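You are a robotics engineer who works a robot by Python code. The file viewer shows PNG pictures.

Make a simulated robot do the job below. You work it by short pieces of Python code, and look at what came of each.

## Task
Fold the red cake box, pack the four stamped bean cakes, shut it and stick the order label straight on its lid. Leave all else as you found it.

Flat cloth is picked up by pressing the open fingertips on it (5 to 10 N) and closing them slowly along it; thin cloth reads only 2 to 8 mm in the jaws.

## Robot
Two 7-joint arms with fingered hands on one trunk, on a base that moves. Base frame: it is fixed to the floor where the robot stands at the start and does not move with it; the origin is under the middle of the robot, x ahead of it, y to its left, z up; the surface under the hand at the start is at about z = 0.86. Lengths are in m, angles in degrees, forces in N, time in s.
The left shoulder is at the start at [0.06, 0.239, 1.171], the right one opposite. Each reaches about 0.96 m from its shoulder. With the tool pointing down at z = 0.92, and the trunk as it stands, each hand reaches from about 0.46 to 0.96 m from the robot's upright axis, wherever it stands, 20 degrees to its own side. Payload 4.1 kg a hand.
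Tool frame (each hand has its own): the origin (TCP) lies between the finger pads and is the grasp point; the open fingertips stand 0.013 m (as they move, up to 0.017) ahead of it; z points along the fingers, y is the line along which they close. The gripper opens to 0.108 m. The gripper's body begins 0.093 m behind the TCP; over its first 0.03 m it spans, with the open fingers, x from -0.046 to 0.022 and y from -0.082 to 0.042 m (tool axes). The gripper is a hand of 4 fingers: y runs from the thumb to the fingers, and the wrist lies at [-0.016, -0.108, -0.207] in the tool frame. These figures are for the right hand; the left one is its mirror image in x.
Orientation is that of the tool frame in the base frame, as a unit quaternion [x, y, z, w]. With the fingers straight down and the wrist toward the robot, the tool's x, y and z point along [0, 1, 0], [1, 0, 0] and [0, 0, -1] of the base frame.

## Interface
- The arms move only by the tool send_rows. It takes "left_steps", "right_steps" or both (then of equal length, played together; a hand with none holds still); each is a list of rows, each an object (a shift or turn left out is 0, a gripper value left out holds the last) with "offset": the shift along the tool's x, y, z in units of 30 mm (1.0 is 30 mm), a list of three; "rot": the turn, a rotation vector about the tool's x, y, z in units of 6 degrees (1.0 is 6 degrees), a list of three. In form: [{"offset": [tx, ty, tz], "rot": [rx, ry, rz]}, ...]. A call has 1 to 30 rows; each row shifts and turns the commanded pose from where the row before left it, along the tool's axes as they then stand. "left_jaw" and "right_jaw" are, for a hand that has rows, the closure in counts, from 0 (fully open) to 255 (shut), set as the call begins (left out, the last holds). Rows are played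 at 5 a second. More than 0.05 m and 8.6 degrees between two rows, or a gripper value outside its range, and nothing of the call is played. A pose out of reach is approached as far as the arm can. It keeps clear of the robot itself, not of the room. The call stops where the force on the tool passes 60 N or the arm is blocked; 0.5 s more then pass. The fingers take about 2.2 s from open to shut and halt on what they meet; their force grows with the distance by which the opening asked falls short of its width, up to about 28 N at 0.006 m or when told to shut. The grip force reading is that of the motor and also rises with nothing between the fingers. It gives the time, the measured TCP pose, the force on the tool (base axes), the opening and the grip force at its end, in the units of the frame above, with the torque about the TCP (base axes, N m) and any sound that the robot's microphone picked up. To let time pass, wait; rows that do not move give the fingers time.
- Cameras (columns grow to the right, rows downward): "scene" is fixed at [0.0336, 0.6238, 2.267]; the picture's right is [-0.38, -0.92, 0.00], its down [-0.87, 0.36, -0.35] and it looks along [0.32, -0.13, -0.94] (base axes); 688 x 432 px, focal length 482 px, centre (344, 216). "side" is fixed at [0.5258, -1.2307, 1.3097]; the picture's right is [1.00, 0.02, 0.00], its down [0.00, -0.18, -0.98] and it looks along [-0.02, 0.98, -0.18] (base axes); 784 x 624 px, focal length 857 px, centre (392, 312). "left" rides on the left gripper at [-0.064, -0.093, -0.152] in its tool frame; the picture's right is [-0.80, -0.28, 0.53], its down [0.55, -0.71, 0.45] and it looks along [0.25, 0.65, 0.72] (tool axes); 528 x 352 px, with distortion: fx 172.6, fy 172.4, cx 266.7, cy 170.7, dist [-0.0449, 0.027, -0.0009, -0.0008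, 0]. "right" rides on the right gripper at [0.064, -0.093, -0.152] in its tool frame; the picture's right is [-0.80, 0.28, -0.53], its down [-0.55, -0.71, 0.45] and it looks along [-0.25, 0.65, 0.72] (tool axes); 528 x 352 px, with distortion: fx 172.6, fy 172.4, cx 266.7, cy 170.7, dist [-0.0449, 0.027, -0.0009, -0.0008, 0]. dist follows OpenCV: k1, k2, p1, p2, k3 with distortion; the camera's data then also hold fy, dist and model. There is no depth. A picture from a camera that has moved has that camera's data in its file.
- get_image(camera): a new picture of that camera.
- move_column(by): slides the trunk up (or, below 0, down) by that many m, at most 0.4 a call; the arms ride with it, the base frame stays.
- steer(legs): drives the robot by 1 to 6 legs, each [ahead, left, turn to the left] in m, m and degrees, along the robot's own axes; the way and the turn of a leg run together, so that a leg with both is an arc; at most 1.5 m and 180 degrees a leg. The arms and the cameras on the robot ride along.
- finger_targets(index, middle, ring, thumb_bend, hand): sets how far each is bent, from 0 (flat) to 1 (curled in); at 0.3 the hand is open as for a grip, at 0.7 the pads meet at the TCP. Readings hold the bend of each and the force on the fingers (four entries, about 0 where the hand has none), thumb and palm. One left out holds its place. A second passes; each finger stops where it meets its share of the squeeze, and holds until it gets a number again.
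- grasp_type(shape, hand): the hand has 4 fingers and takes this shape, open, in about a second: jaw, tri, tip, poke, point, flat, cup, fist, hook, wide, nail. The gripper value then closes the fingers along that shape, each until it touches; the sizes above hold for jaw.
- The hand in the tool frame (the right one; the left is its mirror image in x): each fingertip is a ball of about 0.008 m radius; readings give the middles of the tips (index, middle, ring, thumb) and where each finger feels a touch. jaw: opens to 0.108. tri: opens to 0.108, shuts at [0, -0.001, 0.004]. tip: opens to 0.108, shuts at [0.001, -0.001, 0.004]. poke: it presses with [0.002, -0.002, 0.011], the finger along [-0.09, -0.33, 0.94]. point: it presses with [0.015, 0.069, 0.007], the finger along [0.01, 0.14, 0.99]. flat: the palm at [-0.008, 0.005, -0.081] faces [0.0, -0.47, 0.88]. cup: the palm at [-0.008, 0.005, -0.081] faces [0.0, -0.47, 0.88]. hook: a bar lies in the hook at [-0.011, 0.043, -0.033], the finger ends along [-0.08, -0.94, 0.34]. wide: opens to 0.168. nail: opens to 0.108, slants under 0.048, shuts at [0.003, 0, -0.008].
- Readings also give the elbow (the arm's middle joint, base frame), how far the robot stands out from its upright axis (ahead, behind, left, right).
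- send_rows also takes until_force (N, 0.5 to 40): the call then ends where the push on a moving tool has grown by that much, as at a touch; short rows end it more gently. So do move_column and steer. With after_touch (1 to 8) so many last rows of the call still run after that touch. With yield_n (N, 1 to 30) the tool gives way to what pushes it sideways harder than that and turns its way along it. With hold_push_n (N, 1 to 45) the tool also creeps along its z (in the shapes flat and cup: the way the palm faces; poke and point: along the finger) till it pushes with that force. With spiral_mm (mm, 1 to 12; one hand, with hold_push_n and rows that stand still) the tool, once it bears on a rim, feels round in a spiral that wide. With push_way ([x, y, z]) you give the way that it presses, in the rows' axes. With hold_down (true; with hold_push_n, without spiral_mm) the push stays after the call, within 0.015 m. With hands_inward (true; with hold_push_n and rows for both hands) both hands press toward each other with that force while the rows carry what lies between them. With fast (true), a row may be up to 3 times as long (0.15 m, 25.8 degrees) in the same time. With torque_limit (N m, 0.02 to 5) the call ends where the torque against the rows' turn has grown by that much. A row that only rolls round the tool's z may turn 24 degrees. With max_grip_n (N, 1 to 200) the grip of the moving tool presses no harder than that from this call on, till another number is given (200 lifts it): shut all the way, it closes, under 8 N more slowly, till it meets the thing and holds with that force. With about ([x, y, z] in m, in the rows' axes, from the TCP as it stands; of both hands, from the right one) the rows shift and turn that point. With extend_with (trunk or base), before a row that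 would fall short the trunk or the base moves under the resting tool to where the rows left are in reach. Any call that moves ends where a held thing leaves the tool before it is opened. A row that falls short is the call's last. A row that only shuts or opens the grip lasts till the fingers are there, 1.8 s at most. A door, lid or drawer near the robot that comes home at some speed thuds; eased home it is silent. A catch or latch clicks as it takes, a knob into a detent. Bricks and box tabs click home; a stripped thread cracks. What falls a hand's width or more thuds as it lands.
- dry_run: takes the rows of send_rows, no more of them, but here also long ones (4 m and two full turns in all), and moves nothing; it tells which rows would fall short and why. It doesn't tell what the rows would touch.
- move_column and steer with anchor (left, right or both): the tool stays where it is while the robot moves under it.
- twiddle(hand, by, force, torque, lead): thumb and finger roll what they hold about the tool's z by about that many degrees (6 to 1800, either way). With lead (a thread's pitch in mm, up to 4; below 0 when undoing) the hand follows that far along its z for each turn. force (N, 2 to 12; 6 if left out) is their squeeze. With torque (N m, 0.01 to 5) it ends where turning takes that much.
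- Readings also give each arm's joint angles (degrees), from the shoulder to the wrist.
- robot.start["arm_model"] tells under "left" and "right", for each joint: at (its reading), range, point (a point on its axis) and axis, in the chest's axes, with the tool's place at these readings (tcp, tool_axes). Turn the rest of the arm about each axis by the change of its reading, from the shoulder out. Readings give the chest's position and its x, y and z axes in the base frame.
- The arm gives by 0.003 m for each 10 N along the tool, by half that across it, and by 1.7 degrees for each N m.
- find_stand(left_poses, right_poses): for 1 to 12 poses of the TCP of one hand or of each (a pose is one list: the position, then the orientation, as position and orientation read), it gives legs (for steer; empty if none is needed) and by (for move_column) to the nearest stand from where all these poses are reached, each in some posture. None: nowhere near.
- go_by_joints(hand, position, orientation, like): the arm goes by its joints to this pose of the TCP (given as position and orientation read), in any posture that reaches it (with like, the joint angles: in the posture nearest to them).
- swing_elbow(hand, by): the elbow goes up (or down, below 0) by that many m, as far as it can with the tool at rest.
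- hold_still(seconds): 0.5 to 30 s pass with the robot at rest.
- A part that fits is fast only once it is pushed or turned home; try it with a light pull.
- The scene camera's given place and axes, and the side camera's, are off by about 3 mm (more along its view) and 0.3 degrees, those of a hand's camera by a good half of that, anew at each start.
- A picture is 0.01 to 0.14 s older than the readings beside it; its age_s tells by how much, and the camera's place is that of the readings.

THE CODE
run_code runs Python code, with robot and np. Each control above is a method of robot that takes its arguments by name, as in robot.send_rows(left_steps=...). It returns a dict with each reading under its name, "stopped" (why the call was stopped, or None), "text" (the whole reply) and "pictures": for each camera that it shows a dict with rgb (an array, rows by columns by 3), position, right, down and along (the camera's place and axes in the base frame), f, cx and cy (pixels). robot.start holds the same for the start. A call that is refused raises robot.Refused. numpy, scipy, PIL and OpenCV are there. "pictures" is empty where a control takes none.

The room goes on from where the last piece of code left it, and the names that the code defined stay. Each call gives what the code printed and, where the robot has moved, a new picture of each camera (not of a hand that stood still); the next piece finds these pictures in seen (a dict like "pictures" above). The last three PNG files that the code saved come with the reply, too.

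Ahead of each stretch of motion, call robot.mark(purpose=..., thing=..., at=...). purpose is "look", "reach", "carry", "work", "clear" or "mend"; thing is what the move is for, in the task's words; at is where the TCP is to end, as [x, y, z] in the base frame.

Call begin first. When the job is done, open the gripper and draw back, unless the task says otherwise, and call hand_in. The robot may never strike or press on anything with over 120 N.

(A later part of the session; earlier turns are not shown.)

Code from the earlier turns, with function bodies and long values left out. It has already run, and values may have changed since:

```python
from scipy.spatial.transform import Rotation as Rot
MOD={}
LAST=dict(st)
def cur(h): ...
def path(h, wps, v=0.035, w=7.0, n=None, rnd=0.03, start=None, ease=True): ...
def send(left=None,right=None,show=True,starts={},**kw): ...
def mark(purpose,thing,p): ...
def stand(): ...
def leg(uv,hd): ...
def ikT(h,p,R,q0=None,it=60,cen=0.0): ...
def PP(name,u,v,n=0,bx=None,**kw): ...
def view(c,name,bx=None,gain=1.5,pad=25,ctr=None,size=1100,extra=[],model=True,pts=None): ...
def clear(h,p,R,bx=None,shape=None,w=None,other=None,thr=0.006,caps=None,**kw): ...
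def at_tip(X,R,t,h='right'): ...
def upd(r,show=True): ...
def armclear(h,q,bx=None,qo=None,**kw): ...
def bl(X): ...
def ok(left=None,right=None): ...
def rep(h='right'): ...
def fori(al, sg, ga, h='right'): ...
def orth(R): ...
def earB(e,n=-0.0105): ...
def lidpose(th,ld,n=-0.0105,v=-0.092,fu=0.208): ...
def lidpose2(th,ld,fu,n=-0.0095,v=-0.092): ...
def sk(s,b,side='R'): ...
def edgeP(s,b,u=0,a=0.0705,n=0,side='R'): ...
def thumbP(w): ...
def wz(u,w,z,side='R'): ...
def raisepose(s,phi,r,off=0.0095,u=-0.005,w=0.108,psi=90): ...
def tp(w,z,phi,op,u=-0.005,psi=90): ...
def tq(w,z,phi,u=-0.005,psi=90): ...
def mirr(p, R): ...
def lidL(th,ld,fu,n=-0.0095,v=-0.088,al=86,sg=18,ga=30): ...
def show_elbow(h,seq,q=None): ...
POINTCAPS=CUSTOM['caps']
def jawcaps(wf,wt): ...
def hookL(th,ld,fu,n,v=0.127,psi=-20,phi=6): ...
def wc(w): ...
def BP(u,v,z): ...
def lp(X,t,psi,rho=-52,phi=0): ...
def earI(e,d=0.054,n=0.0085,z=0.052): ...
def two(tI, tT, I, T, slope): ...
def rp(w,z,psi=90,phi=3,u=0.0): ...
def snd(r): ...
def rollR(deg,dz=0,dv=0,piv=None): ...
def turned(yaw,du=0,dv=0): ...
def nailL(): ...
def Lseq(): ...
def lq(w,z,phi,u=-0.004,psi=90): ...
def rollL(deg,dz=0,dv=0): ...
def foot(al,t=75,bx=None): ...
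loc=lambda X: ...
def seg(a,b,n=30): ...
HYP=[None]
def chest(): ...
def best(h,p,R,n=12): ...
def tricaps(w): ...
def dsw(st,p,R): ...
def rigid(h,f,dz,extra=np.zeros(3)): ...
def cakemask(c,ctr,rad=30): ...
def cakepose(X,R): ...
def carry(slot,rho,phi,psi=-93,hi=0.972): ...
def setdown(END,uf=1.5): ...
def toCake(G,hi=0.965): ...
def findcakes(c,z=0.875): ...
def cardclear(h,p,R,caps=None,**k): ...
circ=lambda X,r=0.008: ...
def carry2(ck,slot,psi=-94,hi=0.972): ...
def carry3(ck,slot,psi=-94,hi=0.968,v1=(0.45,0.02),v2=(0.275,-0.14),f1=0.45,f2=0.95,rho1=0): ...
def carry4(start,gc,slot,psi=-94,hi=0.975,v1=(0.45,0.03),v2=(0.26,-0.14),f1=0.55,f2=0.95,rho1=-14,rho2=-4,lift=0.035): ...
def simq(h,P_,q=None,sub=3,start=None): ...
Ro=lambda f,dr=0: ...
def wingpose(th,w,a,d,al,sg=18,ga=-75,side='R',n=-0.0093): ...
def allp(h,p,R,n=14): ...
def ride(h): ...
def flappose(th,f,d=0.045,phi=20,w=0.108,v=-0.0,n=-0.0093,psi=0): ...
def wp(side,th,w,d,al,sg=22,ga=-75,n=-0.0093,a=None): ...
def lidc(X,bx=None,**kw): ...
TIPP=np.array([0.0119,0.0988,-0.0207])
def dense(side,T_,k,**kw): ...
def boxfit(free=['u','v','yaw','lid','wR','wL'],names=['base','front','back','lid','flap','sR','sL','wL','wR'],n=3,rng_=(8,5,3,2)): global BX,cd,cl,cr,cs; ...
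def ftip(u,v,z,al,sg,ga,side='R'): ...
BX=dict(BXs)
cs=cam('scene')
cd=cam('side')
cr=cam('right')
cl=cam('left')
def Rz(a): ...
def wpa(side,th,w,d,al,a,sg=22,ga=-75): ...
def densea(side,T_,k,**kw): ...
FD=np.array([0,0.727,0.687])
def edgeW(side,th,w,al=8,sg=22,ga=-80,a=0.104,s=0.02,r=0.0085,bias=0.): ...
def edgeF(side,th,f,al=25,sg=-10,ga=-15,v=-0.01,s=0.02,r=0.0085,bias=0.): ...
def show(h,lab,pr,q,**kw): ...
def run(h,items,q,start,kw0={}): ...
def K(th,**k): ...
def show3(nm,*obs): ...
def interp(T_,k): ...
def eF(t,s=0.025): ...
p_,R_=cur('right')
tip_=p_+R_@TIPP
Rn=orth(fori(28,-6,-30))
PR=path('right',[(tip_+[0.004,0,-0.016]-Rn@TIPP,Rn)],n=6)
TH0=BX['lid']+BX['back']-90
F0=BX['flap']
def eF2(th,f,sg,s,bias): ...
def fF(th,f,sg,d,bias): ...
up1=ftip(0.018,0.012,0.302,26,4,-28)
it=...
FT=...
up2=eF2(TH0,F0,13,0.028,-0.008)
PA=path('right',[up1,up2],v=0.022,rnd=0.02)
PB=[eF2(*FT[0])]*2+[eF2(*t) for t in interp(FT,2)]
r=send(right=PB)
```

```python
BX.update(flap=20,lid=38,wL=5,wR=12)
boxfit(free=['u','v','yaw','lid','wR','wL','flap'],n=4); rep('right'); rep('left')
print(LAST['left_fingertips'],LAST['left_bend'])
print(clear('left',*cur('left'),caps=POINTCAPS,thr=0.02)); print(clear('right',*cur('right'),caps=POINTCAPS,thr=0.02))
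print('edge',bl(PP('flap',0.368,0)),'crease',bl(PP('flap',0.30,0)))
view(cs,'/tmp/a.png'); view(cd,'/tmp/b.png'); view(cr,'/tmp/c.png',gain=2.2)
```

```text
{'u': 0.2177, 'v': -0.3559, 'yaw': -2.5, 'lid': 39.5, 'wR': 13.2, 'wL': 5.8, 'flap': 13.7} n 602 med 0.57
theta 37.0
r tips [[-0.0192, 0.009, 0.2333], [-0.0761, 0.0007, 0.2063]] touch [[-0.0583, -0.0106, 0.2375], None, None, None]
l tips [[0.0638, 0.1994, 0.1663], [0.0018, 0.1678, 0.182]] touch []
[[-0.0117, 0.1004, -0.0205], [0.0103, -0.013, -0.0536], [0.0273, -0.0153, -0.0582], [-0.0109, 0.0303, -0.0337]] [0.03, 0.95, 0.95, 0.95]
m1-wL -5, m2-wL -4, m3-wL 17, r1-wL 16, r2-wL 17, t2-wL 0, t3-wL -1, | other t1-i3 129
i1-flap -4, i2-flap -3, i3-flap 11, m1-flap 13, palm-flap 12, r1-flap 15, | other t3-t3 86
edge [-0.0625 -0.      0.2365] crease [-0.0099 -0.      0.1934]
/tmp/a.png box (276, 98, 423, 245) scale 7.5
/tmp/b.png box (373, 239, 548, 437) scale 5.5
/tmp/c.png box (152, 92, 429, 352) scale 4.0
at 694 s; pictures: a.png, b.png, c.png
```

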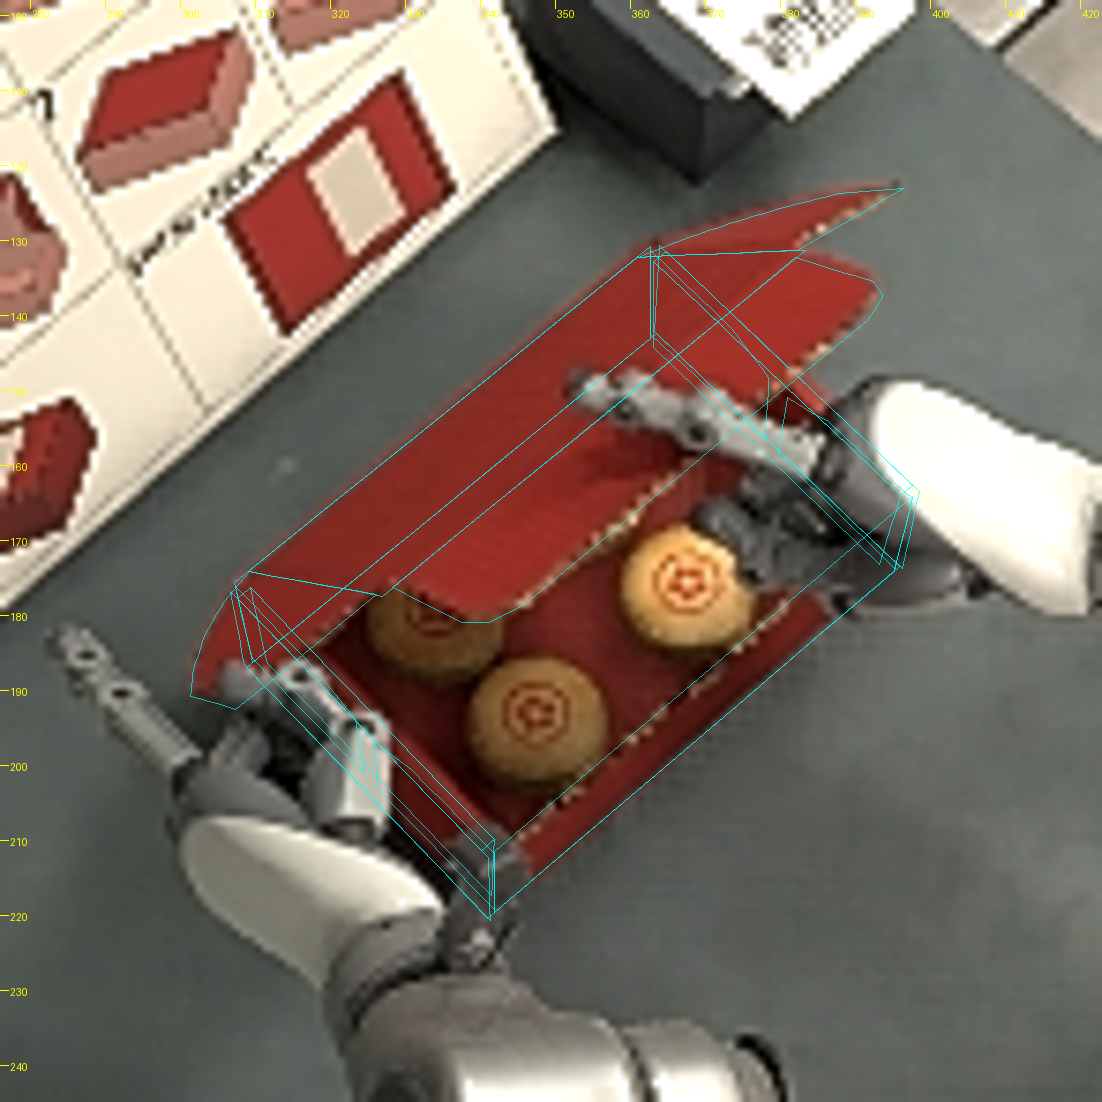

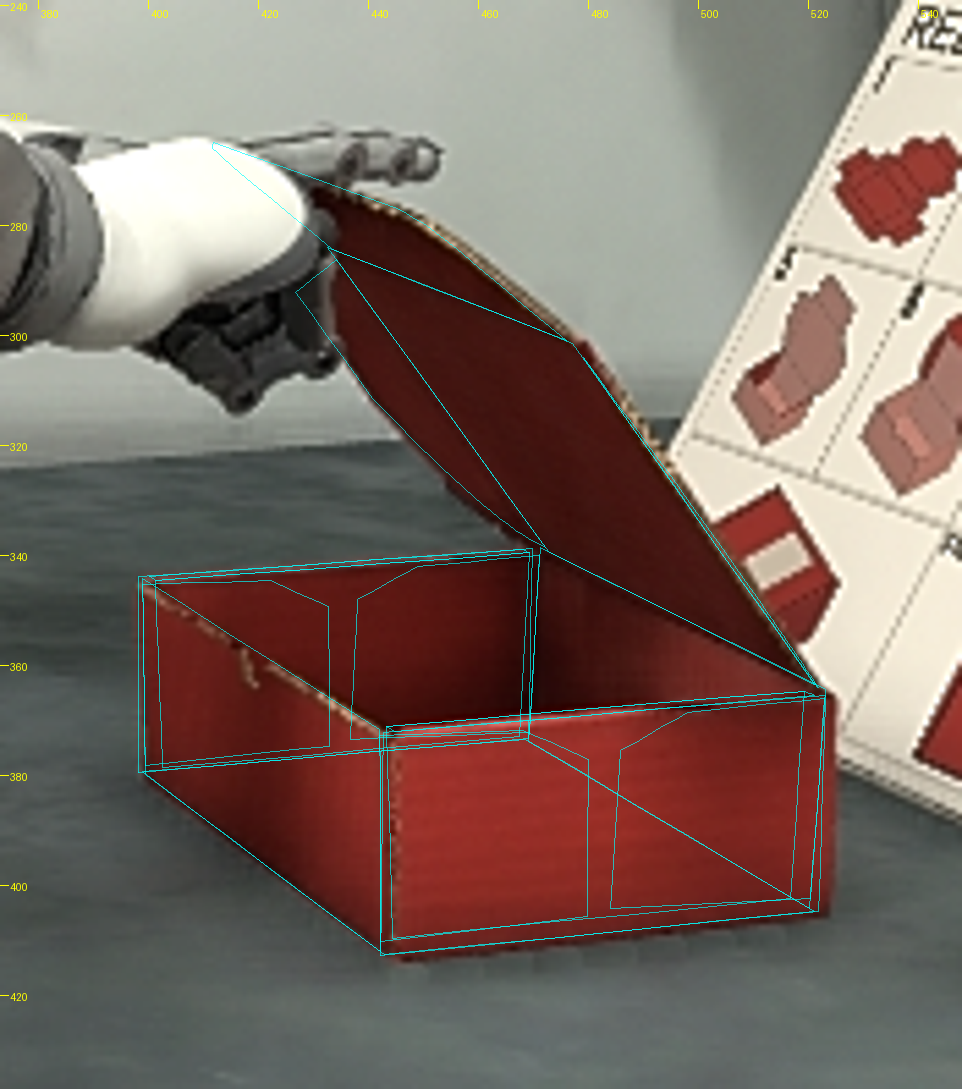

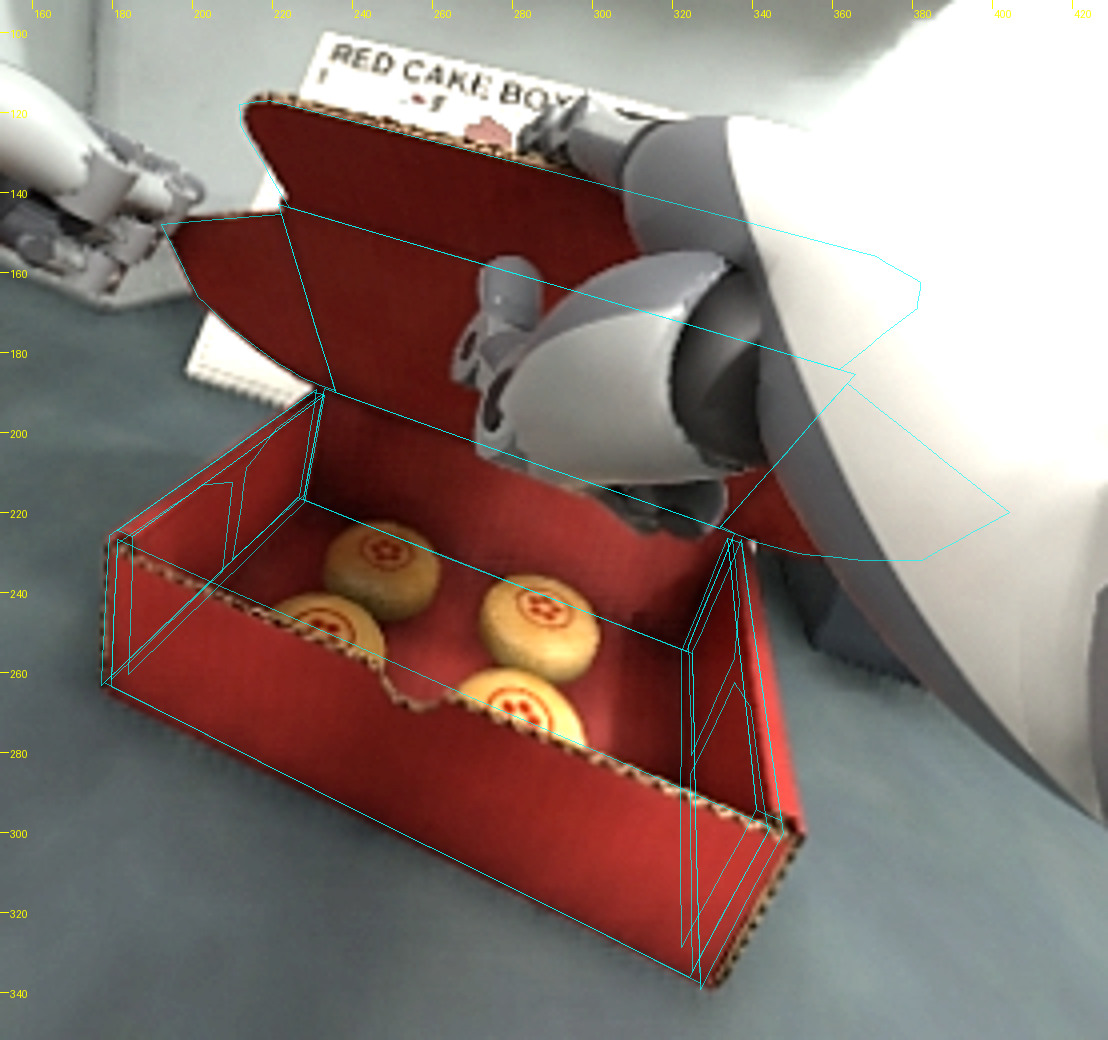

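```python
def rotabout(pr,c,ax,deg,ori_deg=None,pivot=None):
    # move the point `pivot` round axis (c,ax) by deg; turn the hand about the pivot by ori_deg
    p,R=pr; Q=Rot.from_rotvec(np.array(ax)*np.radians(deg)).as_matrix(); Qo=Rot.from_rotvec(np.array(ax)*np.radians(deg if ori_deg is None else ori_deg)).as_matrix()
    pv=p if pivot is None else pivot
    return (c+Q@(pv-c)+Qo@(p-pv),Qo@R)
axv=Rz(BX['yaw'])@np.array([0,-1.,0])   # folding forward
Cc=PP('flap',0.30,-0.011); Ee=PP('flap',0.368,-0.011,-0.001)
PR=[rotabout(cur('right'),Cc,axv,dg,dg*6/37,Ee) for dg in (3,8,14,20,26,32,37)]
for x in PR: print(bl(x[0]+x[1]@TIPP))
print(clear('right',*PR[-1],caps=POINTCAPS,thr=0.02,flap=51), armclear('right',simq('right',PR)[-1][0]))
pl_,Rl_=cur('left'); PL=path('left',[(pl_+[-0.003,0.040,0.004],Rl_)],n=4)
print(ok(left=PL,right=PR))
mark('work','red cake box: fold the front flap over',PR[-1][0])
r=send(left=PL,right=PR); snd(r)
BX.update(flap=48,lid=40)
boxfit(free=['u','v','yaw','lid','wR','wL','flap']); rep('right')
view(cs,'/tmp/a.png'); view(cd,'/tmp/b.png'); view(cl,'/tmp/c.png')
```

```text
[-0.0215  0.0102  0.2324]
[-0.0248  0.0102  0.2281]
[-0.0283  0.0102  0.2226]
[-0.031   0.0102  0.2168]
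[-0.0331  0.0102  0.2107]
[-0.0345  0.0102  0.2045]
[-0.0351  0.0102  0.1992]
i3-lid 16, i1-flap -4, i2-flap -4, i3-flap -3, m1-flap 13, palm-flap 12, r1-flap 15, | other i3-t3 75 arm: table 81 box 172(sR) other 208 wall 777
True
t 696.2 stopped: None
  > left joints allow a turn about the tool's z of: [360.0, -110.0]
  > right joints allow a turn about the tool's z of: [110.0, -320.0]
l p [ 0.2121 -0.1906  1.0305] ang [ 56.1 -23.2 -65.6] F [0.6 0.1 0.3] w 0.0548 ff [0.1, 0.0, 0.1, 0.0, 0.0, 0.1] q [ 14  33 -17 108  13 -46 109] elb [-0.27  0.05  1.01]
r p [ 0.12   -0.3493  0.9801] ang [21.  39.5 22.4] F [-0.7 -0.9  3.4] w 0.0478 ff [6.7, 5.2, 0.0, 0.0, 0.0, 0.0] q [ 42  28 -71  95 -32 -37 110] elb [-0.24 -0.76  1.06]
[] None None
{'u': 0.2241, 'v': -0.3533, 'yaw': -0.2, 'lid': 55.4, 'wR': 1.2, 'wL': -7.8, 'flap': 11.8} n 701 med 0.44
theta 52.9
r tips [[-0.0403, 0.0123, 0.1942], [-0.0933, 0.0018, 0.163]] touch [[-0.0986, -0.015, 0.1924], [-0.1006, -0.0399, 0.1892], None, None]
/tmp/a.png box (275, 97, 424, 245) scale 7.5
/tmp/b.png box (369, 262, 552, 437) scale 6.0
/tmp/c.png box (186, 170, 528, 352) scale 3.0
at 697 s; pictures: scene, right, left, side, a.png, b.png, c.png
```

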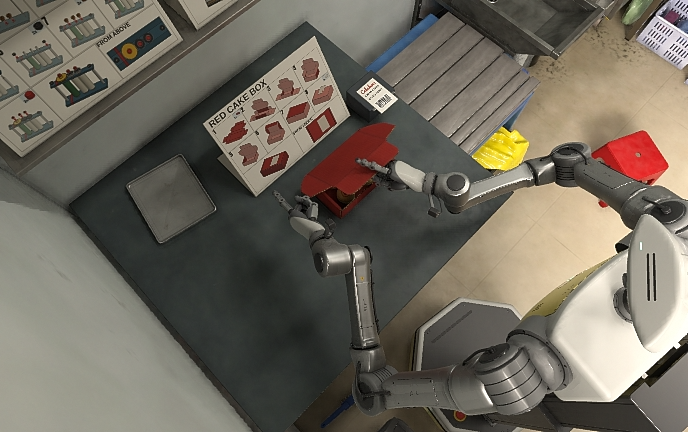

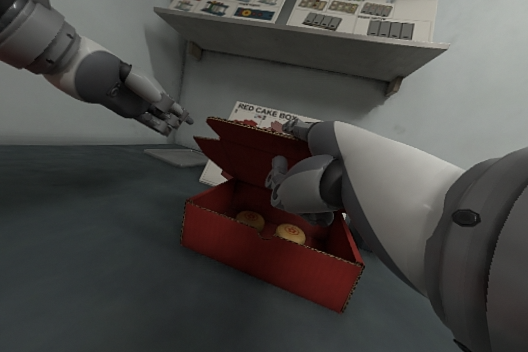

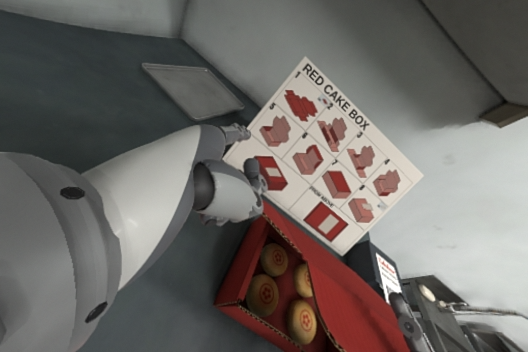

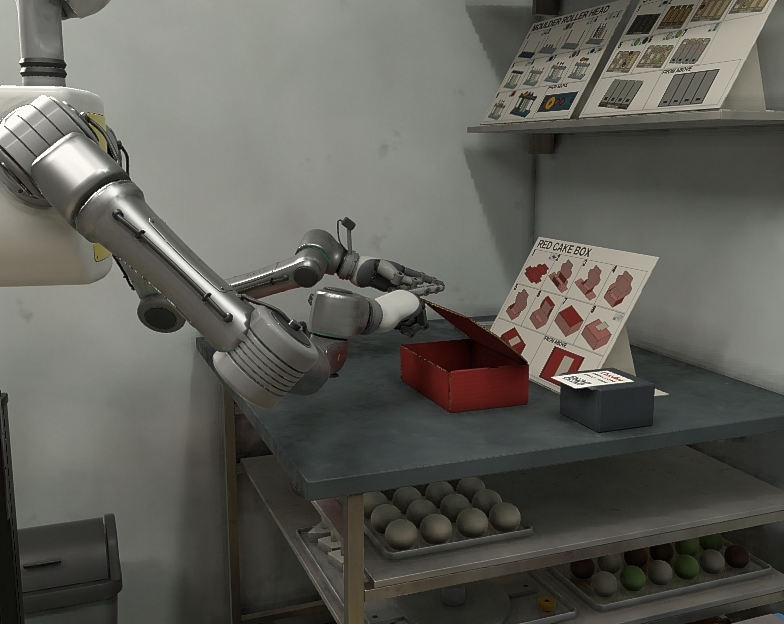

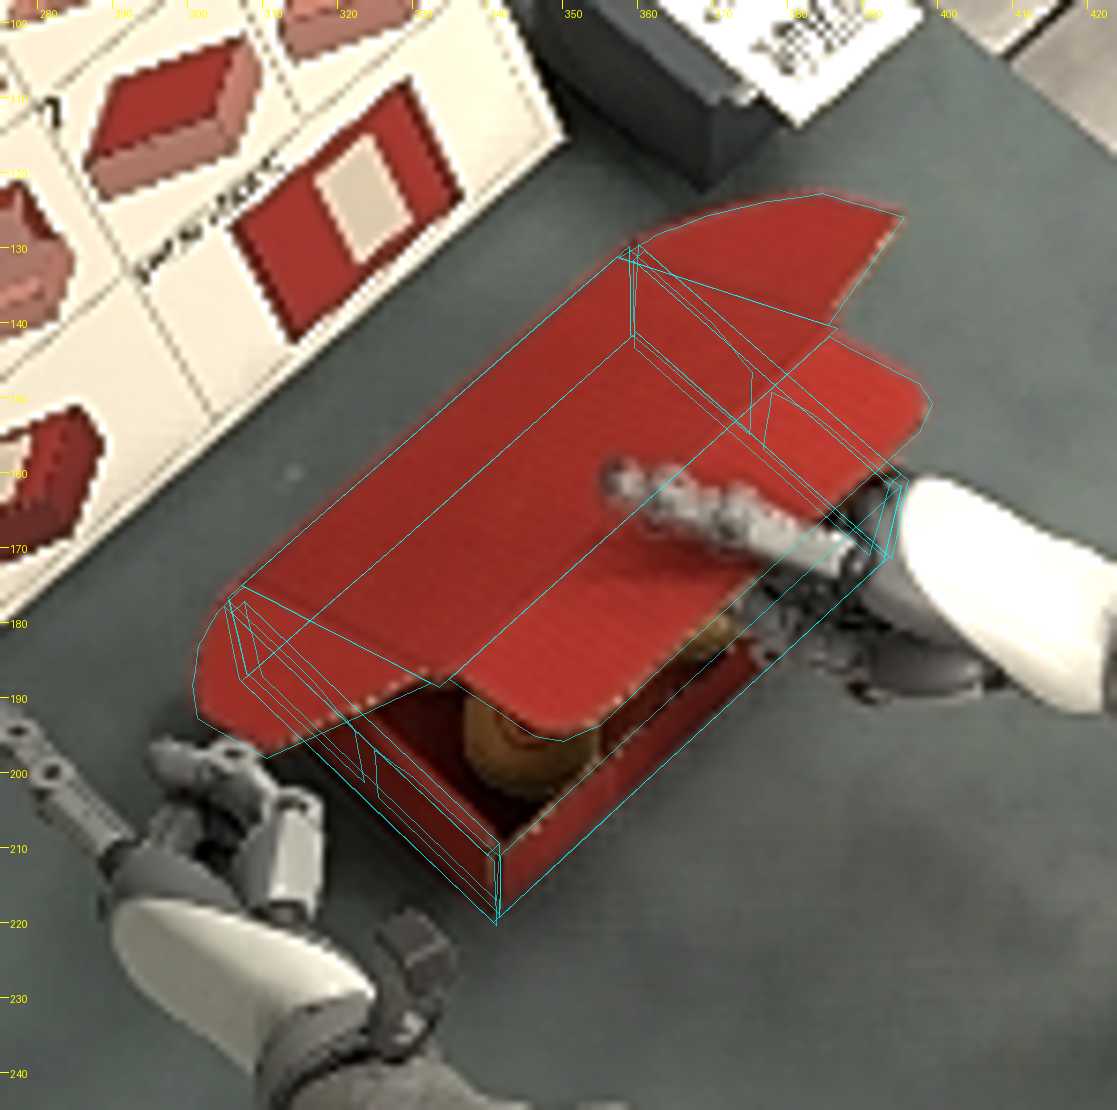

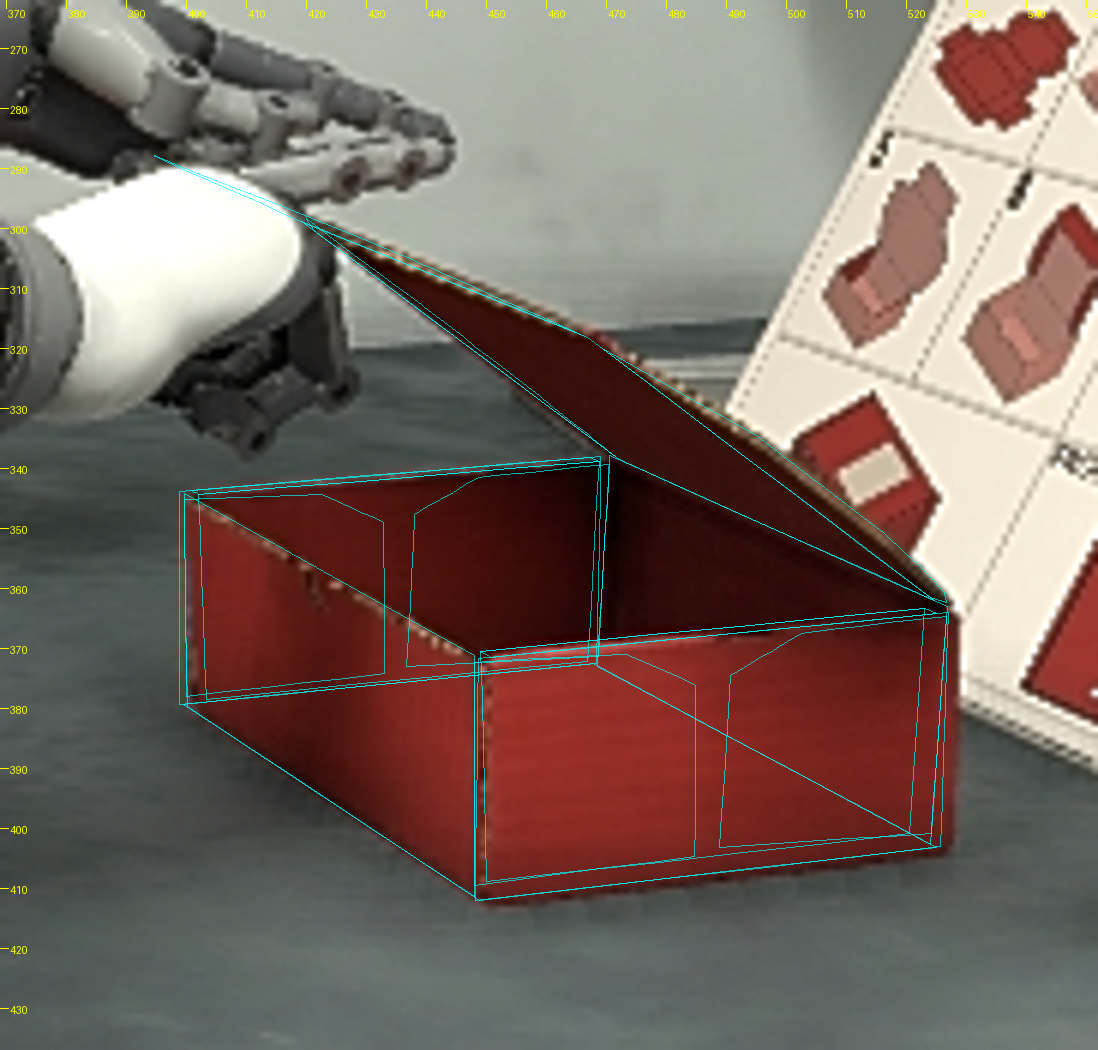

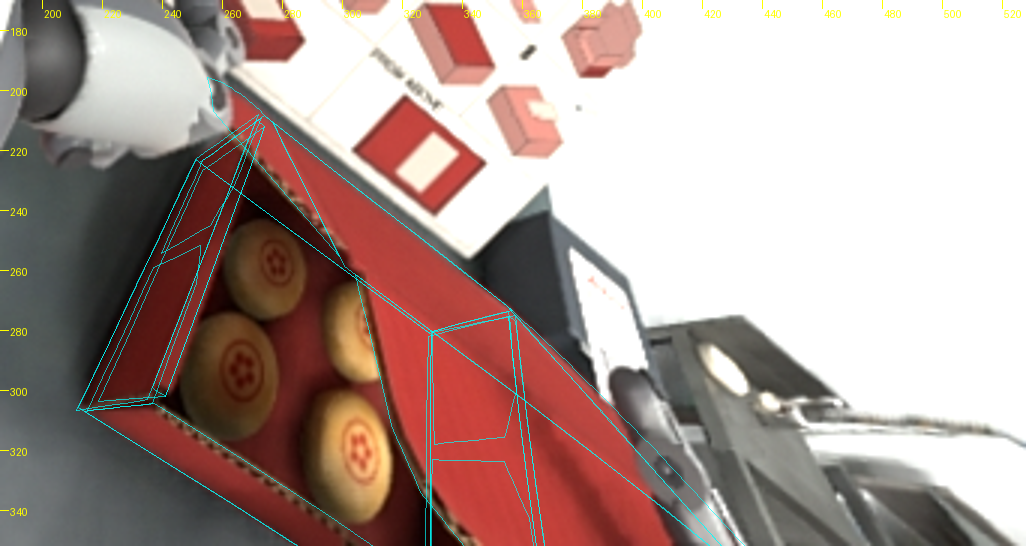

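```python
def stopL(lean=3,sg=80,ga=0,s=0.03,v=-0.025,gap=0.002):
    R=orth(fori(90,sg,ga)); Q=Rot.from_rotvec(Rz(BX['yaw'])@np.array([0,-1.,0])*np.radians(lean)).as_matrix(); R=Q@R
    X=BP(0.0812+0.0088+gap,-v,0.0745)+s*(R@FD)
    return mirr(*at_tip(X,R,TIPP))
SL=stopL()
print(bl(SL[0]+SL[1]@(TIPP*[-1,1,1])), SL[1]@FD)
for th,f in ((53,12),(30,60),(15,95),(10,100)): print(th,clear('left',*SL,caps=POINTCAPS,thr=0.025,**K(th,flap=f,wL=0)),cardclear('left',*SL,caps=POINTCAPS))
pr0=cur('right'); E0=PP('flap',0.368,-0.025)
def pushR(th,f,pitch):
    E=PP('flap',0.368,-0.025,**K(th,flap=f)); Q=Rot.from_rotvec(axv*np.radians(pitch)).as_matrix()
    return (E+Q@(pr0[0]-E0),Q@pr0[1])
axv=Rz(BX['yaw'])@np.array([0,-1.,0])
PT=[(53,12,0),(45,32,0),(35,55,6),(25,75,12),(15,93,17)]
for t in PT: print(t,bl(PP('flap',0.368,0,**K(t[0],flap=t[1]))),(pushR(*t)[1]@FD).round(2),clear('right',*pushR(*t),caps=POINTCAPS,thr=0.006,other=SL,**K(t[0],flap=t[1])))
import itertools
def margin(h,q): lo,hi=MOD[h]['rng'].T; return np.minimum(q-lo,hi-q).min()
qL0=np.array(LAST['left_joint angles']); qR0=np.array(LAST['right_joint angles'])
keyL=[edgeW('L',15,0,al=40,sg=15,s=0.06),edgeW('L',12,90,al=0,sg=15,s=0.06),edgeW('L',12,85,al=8,sg=22,s=0.02),wp('L',55,97,.04,55,sg=25,a=0.104)]
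keyR=[edgeW('R',15,0,al=40,sg=15,s=0.06),edgeW('R',12,90,al=0,sg=15,s=0.06),edgeW('R',12,85,al=8,sg=22,s=0.02),wp('R',55,97,.04,55,sg=25,a=0.104)]
def sw(h,pr):
    c,Rc=chest(); S=c+Rc@np.array([0.06,0.239 if h=='left' else -0.239,-0.049]); W=pr[0]+pr[1]@(np.array([-0.016,-0.108,-0.207])*([-1,1,1] if h=='left' else 1)); return np.linalg.norm(W-S)
for st in [(-0.533,-0.354,-8.2,1.31),(-0.48,-0.354,-21,1.31),(-0.49,-0.354,-25,1.31),(-0.46,-0.354,-15,1.31),(-0.45,-0.354,-10,1.31),(-0.46,-0.354,-15,1.35)]:
    HYP[0]=st
    print(st,'stop %.3f'%sw('left',SL),'L',[round(sw('left',k),3) for k in keyL],'R',[round(sw('right',k),3) for k in [pr0,pushR(*PT[-1])]+keyR])
HYP[0]=None
print(chest()[0],MOD['left']['pts'][:2] if 'pts' in MOD['left'] else MOD['left'].keys())
```

```text
[ 0.0935 -0.0302  0.045 ] [ 0.0511 -0.1738 -0.9837]
53 i1-back 8, i2-back 2, i3-back 4, t2-back 20, t3-back 11, i1-lid 8, i2-lid 2, i3-lid 9, t2-lid 20, t3-lid 11, | other cam-m1 131 card r1 69
30 i1-back 8, i2-back 2, i3-back 4, t2-back 20, t3-back 11, i1-lid 6, i2-lid 2, i3-lid 9, t2-lid 15, t3-lid 10, | other cam-m1 131 card r1 69
15 i1-back 8, i2-back 2, i3-back 4, t2-back 20, t3-back 11, cam-lid 22, i1-lid 4, i2-lid 2, i3-lid 9, palm-lid 11, t1-lid 17, t2-lid 10, t3-lid 8, cam-flap 22, | other cam-m1 131 card r1 69
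10 i1-back 8, i2-back 2, i3-back 4, t2-back 20, t3-back 11, cam-lid 24, flange-lid 24, i1-lid 3, i2-lid 2, i3-lid 9, palm-lid 5, t1-lid 12, t2-lid 8, t3-lid 7, cam-flap 23, flange-flap 24, palm-flap 16, | other cam-m1 131 card r1 69
(53, 12, 0) [-0.1009 -0.      0.1928] [ 0.92  0.38 -0.06] i1-flap -2, i2-flap 5, m1-flap -1, palm-flap -2, r1-flap 2, | other i3-cam 71
(45, 32, 0) [-0.0919 -0.      0.1951] [ 0.92  0.38 -0.06] i1-flap -2, i2-flap 1, m1-flap -1, palm-flap -2, r1-flap 2, | other i3-cam 64
(35, 55, 6) [-0.0737  0.      0.1965] [0.92 0.38 0.03] i3-lid 3, i1-flap -3, i2-flap -1, i3-flap 1, m1-flap -1, palm-flap -2, r1-flap 2, | other i3-cam 48
(25, 75, 12) [-0.0502 -0.      0.1977] [0.92 0.38 0.13] i3-lid -1, i1-flap -3, i2-flap -3, i3-flap -3, m1-flap -1, palm-flap -2, r1-flap 2, | other i3-cam 33
(15, 93, 17) [-0.0235 -0.      0.1973] [0.9  0.38 0.21] i3-lid -3, i1-flap -5, i2-flap -6, i3-flap -6, m1-flap -1, palm-flap -2, r1-flap 2, | other i3-cam 26
(-0.533, -0.354, -8.2, 1.31) stop 0.801 L [np.float64(0.595), np.float64(0.5), np.float64(0.451), np.float64(0.537)] R [np.float64(0.505), np.float64(0.6), np.float64(0.656), np.float64(0.565), np.float64(0.516), np.float64(0.595)]
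(-0.48, -0.354, -21, 1.31) stop 0.697 L [np.float64(0.508), np.float64(0.407), np.float64(0.356), np.float64(0.455)] R [np.float64(0.506), np.float64(0.602), np.float64(0.657), np.float64(0.567), np.float64(0.518), np.float64(0.596)]
(-0.49, -0.354, -25, 1.31) stop 0.691 L [np.float64(0.507), np.float64(0.402), np.float64(0.352), np.float64(0.455)] R [np.float64(0.53), np.float64(0.625), np.float64(0.683), np.float64(0.59), np.float64(0.543), np.float64(0.622)]
(-0.46, -0.354, -15, 1.31) stop 0.703 L [np.float64(0.506), np.float64(0.412), np.float64(0.36), np.float64(0.452)] R [np.float64(0.467), np.float64(0.562), np.float64(0.614), np.float64(0.526), np.float64(0.476), np.float64(0.554)]
(-0.45, -0.354, -10, 1.31) stop 0.714 L [np.float64(0.513), np.float64(0.422), np.float64(0.369), np.float64(0.458)] R [np.float64(0.44), np.float64(0.535), np.float64(0.585), np.float64(0.498), np.float64(0.447), np.float64(0.525)]
(-0.46, -0.354, -15, 1.35) stop 0.708 L [np.float64(0.523), np.float64(0.434), np.float64(0.38), np.float64(0.472)] R [np.float64(0.486), np.float64(0.581), np.float64(0.628), np.float64(0.543), np.float64(0.492), np.float64(0.57)]
[-0.5287 -0.3526  1.3122] dict_keys(['at', 'pt', 'ax', 'tcp', 'R', 'rng'])
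at 697 s; pictures: none, as the robot has not moved
```

```python
def qtrack(h,P_,q,start,lab='',every=3,**kw):
    o=simq(h,P_,q=q,start=start)
    for i in list(range(0,len(P_)-1,every))+[len(P_)-1]:
        q_,e,pts=o[i]
        print(lab,i,q_.round(0).astype(int),'m%.0f'%margin(h,q_),'ERR %.3f'%e if e>0.002 else '','elb',pts[3].round(2),armclear(h,q_,**kw).replace('arm: ',''),'|',clear(h,*P_[i],caps=POINTCAPS,thr=0.012,**kw),cardclear(h,*P_[i],caps=POINTCAPS))
    return o[-1][0]
pl0=cur('left')
for st in [(-0.46,-0.354,-15,1.31)]:
    HYP[0]=st
    qL,_,_=ikT('left',*pl0,qL0); qR,_,_=ikT('right',*pr0,qR0); print(qL.round(0),qR.round(0))
    SL=stopL(sg=78)
    SLup=(SL[0]+[0.006,0.01,0.085],SL[1])
    mid=ftip(0.085,-0.15,0.17,75,45,-45,side='L')
    PL=path('left',[mid,SLup,(SL[0]+[0.004,0,0.03],SL[1]),SL],v=0.03,w=8,start=pl0)
    print(len(PL)); qL2=qtrack('left',PL,qL,pl0,'L',qo=qR)
    PR=[pushR(*t) for t in interp(PT,2)]
    o=simq('right',PR,q=qR,start=pr0)
    for t,x in zip(interp(PT,2),o): print(t,x[0].round(0).astype(int),armclear('right',x[0],qo=qL2,**K(t[0],flap=t[1])),'//L',armclear('left',qL2,qo=x[0],**K(t[0],flap=t[1])))
    print(armclear('left',qL2,qo=qR,**K(22,flap=50)))
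HYP[0]=None
```

```text
[ -2.  36. -10. 123.   9. -49. 113.] [ 41.  24. -77. 101. -33. -42. 106.]
24
L 0 [ -2  40 -10 123  13 -46 111] m21  elb [-0.25  0.09  1.01] table 102 box 145(flap) other 188 wall 194 | | other t1-i2 182 card i3 164
L 3 [  4  65 -20 117  42 -28  93] m27  elb [-0.2   0.18  1.14] table 207 box 181(flap) other 267 wall 104 | | other t2-i2 202 card i3 147
L 6 [ 28  82 -43 108 100 -23  39] m36  elb [-0.13  0.18  1.27] table 254 box 203(wL) other 306 wall 98 | | other t2-i2 213 card i3 139
L 9 [ 36  75 -39  93 113 -52   8] m51  elb [-0.09  0.15  1.25] table 281 box 218(wL) other 335 wall 129 | | other t2-i2 222 card i3 140
L 12 [ 48  67 -43  82 108 -71  -8] m44  elb [-0.03  0.1   1.25] table 311 box 218(wL) other 325 wall 180 | | other i3-i2 202 card i3 144
L 15 [ 60  57 -51  77  96 -80 -17] m35  elb [0.02 0.02 1.26] table 326 box 213(wL) other 275 wall 255 | | other i3-m2 173 card palm 132
L 18 [ 69  46 -60  69  86 -84 -30] m31  elb [ 0.05 -0.06  1.27] table 337 box 191(flap) other 231 wall 339 | | other i2-m1 162 card r1 114
L 21 [ 71  37 -66  63  79 -82 -38] m33  elb [ 0.06 -0.12  1.25] table 316 box 150(flap) other 173 wall 395 | | other palm-m1 153 card r1 86
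L 23 [ 68  35 -67  60  77 -79 -38] m36  elb [ 0.06 -0.12  1.23] table 272 box 115(flap) other 142 wall 402 | i1-back 8, i2-back 2, i3-back 4, t3-back 10, i1-lid 8, i2-lid 2, i3-lid 9, t3-lid 10, | other cam-m1 132 card r1 68
[49. 22.  0.] [ 41  24 -76 101 -32 -42 107] arm: table 85 box 140(flap) other 262 wall 776 //L arm: table 272 box 112(flap) other 139 wall 402
[45. 32.  0.] [ 41  23 -76 100 -32 -41 107] arm: table 86 box 140(flap) other 258 wall 776 //L arm: table 272 box 110(flap) other 136 wall 402
[40.  43.5  3. ] [ 40  22 -74  96 -37 -38 108] arm: table 76 box 141(flap) other 256 wall 776 //L arm: table 272 box 97(lid) other 131 wall 402
[35. 55.  6.] [ 39  21 -72  92 -43 -34 111] arm: table 66 box 141(flap) other 252 wall 776 //L arm: table 272 box 86(lid) other 124 wall 402
[30. 65.  9.] [ 38  19 -69  88 -50 -30 114] arm: table 57 box 126(sR) other 248 wall 775 //L arm: table 272 box 75(flap) other 116 wall 402
[25. 75. 12.] [ 37  17 -65  83 -59 -26 120] arm: table 49 box 105(sR) other 243 wall 775 //L arm: table 272 box 65(lid) other 108 wall 402
[20.  84.  14.5] [ 37  15 -61  78 -70 -22 127] arm: table 44 box 85(sR) other 237 wall 774 //L arm: table 272 box 57(flap) other 100 wall 402
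[15. 93. 17.] [ 38  14 -60  73 -83 -20 139] arm: table 43 box 64(sR) other 230 wall 772 //L arm: table 272 box 51(flap) other 94 wall 402
arm: table 272 box 60(flap) other 142 wall 402
at 697 s; pictures: none, as the robot has not moved
```

```python
mark('mend','red cake box: brace its back wall to fold the flap',SL[0])
L_=leg((-0.458,-0.354),-15); print(L_)
r=robot.steer(legs=[L_],anchor='both'); upd(r); snd(r); print(stand())
boxfit(free=['u','v','yaw','lid','wR','wL','flap']); rep('right')
print(cur('right')[0]-pr0[0],cur('left')[0]-pl0[0])
SL=stopL(sg=78); SLup=(SL[0]+[0.008,0.01,0.085],SL[1]); mid=ftip(0.085,-0.15,0.17,75,45,-45,side='L')
PL=path('left',[mid,SLup,(SL[0]+[0.008,0,0.0],SL[1])],v=0.03,w=8)
print(len(PL),ok(left=PL)); q=qtrack('left',PL,None,None,'L',every=4)
view(cs,'/tmp/a.png')
```

```text
[0.07321148607903824, 0.01492438776735629, -6.77]
t 699.5 stopped: None
l p [ 0.211  -0.189   1.0297] ang [ 56.2 -23.6 -65.9] F [-0.3  0.   0. ] w 0.0548 ff [0.1, 0.0, 0.0, 0.1, 0.0, 0.0] q [ -3  35  -9 124   9 -48 113] elb [-0.27  0.06  0.99]
r p [ 0.1199 -0.3485  0.9788] ang [21.  39.8 22. ] F [-1.   0.1  1.2] w 0.0538 ff [1.3, 0.0, 0.0, 0.0, 0.1, 0.1] q [ 40  24 -77 102 -34 -42 106] elb [-0.22 -0.77  1.04]
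[] None None
(array([-0.4637, -0.3511]), np.float64(-15.23))
{'u': 0.2237, 'v': -0.3546, 'yaw': -0.1, 'lid': 56.7, 'wR': 1.1, 'wL': -7.9, 'flap': 11.0} n 690 med 0.54
theta 54.2
r tips [[-0.035, 0.0032, 0.1992], [-0.0932, 0.0043, 0.1618]] touch [[-0.0981, -0.0167, 0.1924], None, None, None]
[-0.0001  0.0008 -0.0013] [-0.0011  0.0016 -0.0008]
24 True
L 0 [ -3  39 -10 123  13 -45 110] m21  elb [-0.26  0.09  1.01] table 104 box 146(flap) other 191 wall 194 | | other t1-i2 182 card i3 165
L 4 [  9  74 -29 115  55 -21  83] m29  elb [-0.17  0.19  1.2 ] table 222 box 194(flap) other 282 wall 90 | | other t2-i2 206 card i3 143
L 8 [ 32  78 -39  99 112 -42  16] m45  elb [-0.1   0.17  1.26] table 272 box 215(wL) other 328 wall 115 | | other t2-i2 218 card i3 139
L 12 [ 47  68 -43  84 108 -70  -7] m45  elb [-0.03  0.1   1.25] table 311 box 220(wL) other 325 wall 177 | | other i3-i2 201 card i3 144
L 16 [ 63  53 -54  75  92 -81 -21] m34  elb [ 0.03 -0.    1.26] table 331 box 214(flap) other 262 wall 280 | | other i3-m2 168 card r1 126
L 20 [ 72  40 -65  65  80 -84 -37] m31  elb [ 0.06 -0.1   1.27] table 337 box 175(flap) other 197 wall 384 | | other i1-m1 160 card r1 98
L 23 [ 68  34 -67  58  77 -78 -39] m37  elb [ 0.06 -0.13  1.23] table 272 box 122(flap) other 148 wall 409 | i2-back 10, i2-lid 10, | other cam-m1 138 card r1 62
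/tmp/a.png box (276, 97, 425, 245) scale 7.5
at 699 s; pictures: scene, side, a.png
```

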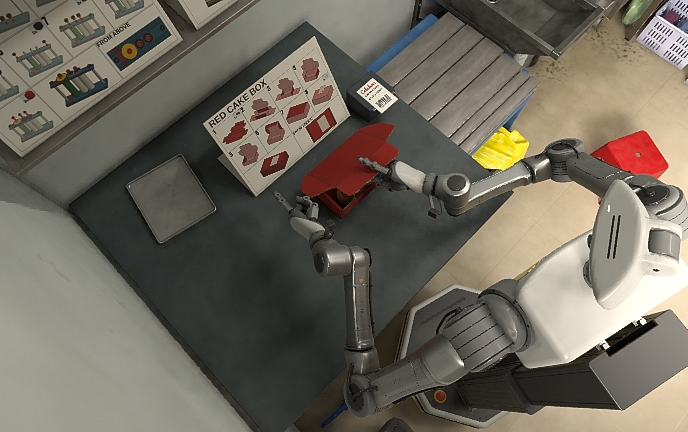

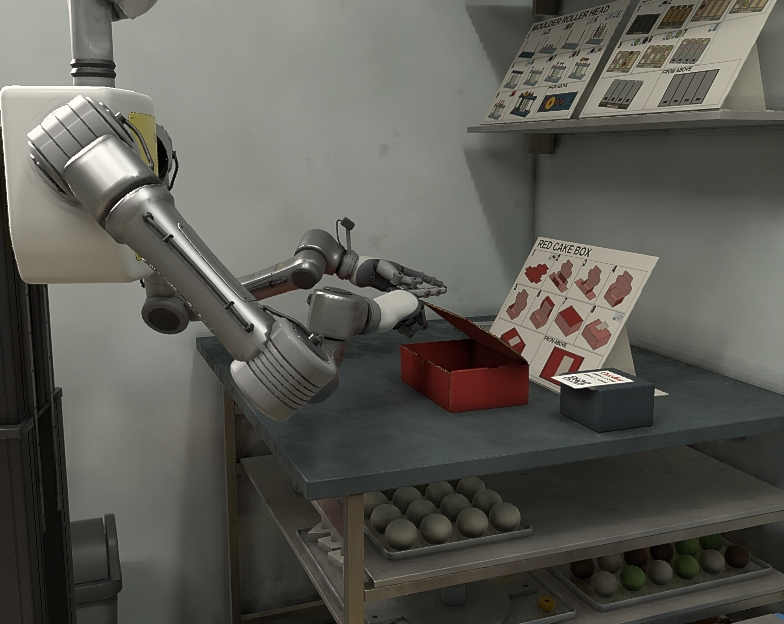

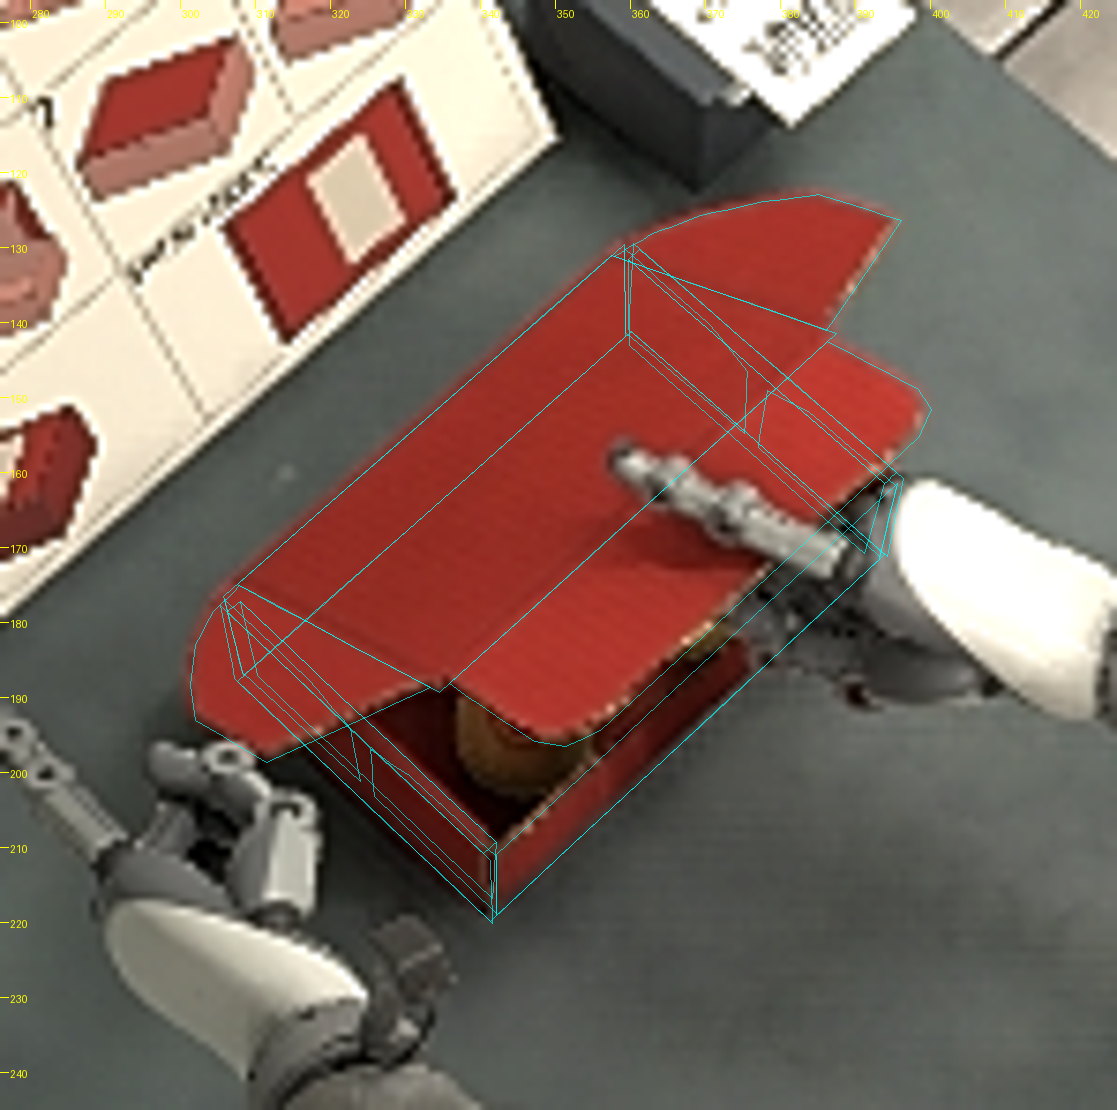

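```python
r=send(left=PL); snd(r)
print(cur('left')[0]-PL[-1][0], LAST['left_fingertips'][0])
boxfit(free=['u','v','yaw','lid','wR','wL','flap']); rep('left'); rep('right')
print(clear('left',*cur('left'),caps=POINTCAPS,thr=0.02))
view(cs,'/tmp/a.png'); view(cd,'/tmp/b.png'); view(cl,'/tmp/c.png')
```

```text
t 704.8 stopped: None
  > left joints allow a turn about the tool's z of: [20.0, -60.0]
l p [ 0.3373 -0.2946  0.9456] ang [-90.  -34.8   2.9] F [ 0.6 -0.1  0. ] w 0.0546 ff [0.0, 0.0, 0.0, 0.0, 0.0, 0.1] q [ 68  35 -67  60  77 -79 -38] elb [ 0.06 -0.13  1.23]
r p [ 0.1196 -0.348   0.9789] ang [21.1 39.9 22.2] F [-0.9  1.5  2.1] w 0.0461 ff [2.0, 0.0, 0.1, 0.0, 0.0, 0.0] q [ 40  24 -77 102 -34 -42 106] elb [-0.23 -0.77  1.05]
[] None None
[ 0.0022 -0.0017 -0.0009] [-0.0117, 0.1004, -0.0205]
{'u': 0.2269, 'v': -0.357, 'yaw': 0.0, 'lid': 58.0, 'wR': 3.5, 'wL': -7.1, 'flap': 7.9} n 537 med 0.62
theta 55.5
l tips [[0.1007, -0.0318, 0.043], [0.099, 0.0183, 0.0938]] touch []
r tips [[-0.0443, 0.0153, 0.191], [-0.0966, 0.0071, 0.1619]] touch [[-0.1025, -0.0115, 0.1925], None, None, None]
i1-back 12, i2-back 9, i3-back 11, t3-back 15, i1-lid 12, i2-lid 9, i3-lid 15, t3-lid 15, | other cam-m1 138
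/tmp/a.png box (276, 97, 425, 243) scale 7.5
/tmp/b.png box (370, 265, 554, 437) scale 6.0
/tmp/c.png box (176, 0, 528, 352) scale 3.0
at 705 s; pictures: scene, right, left, side, a.png, b.png, c.png
```

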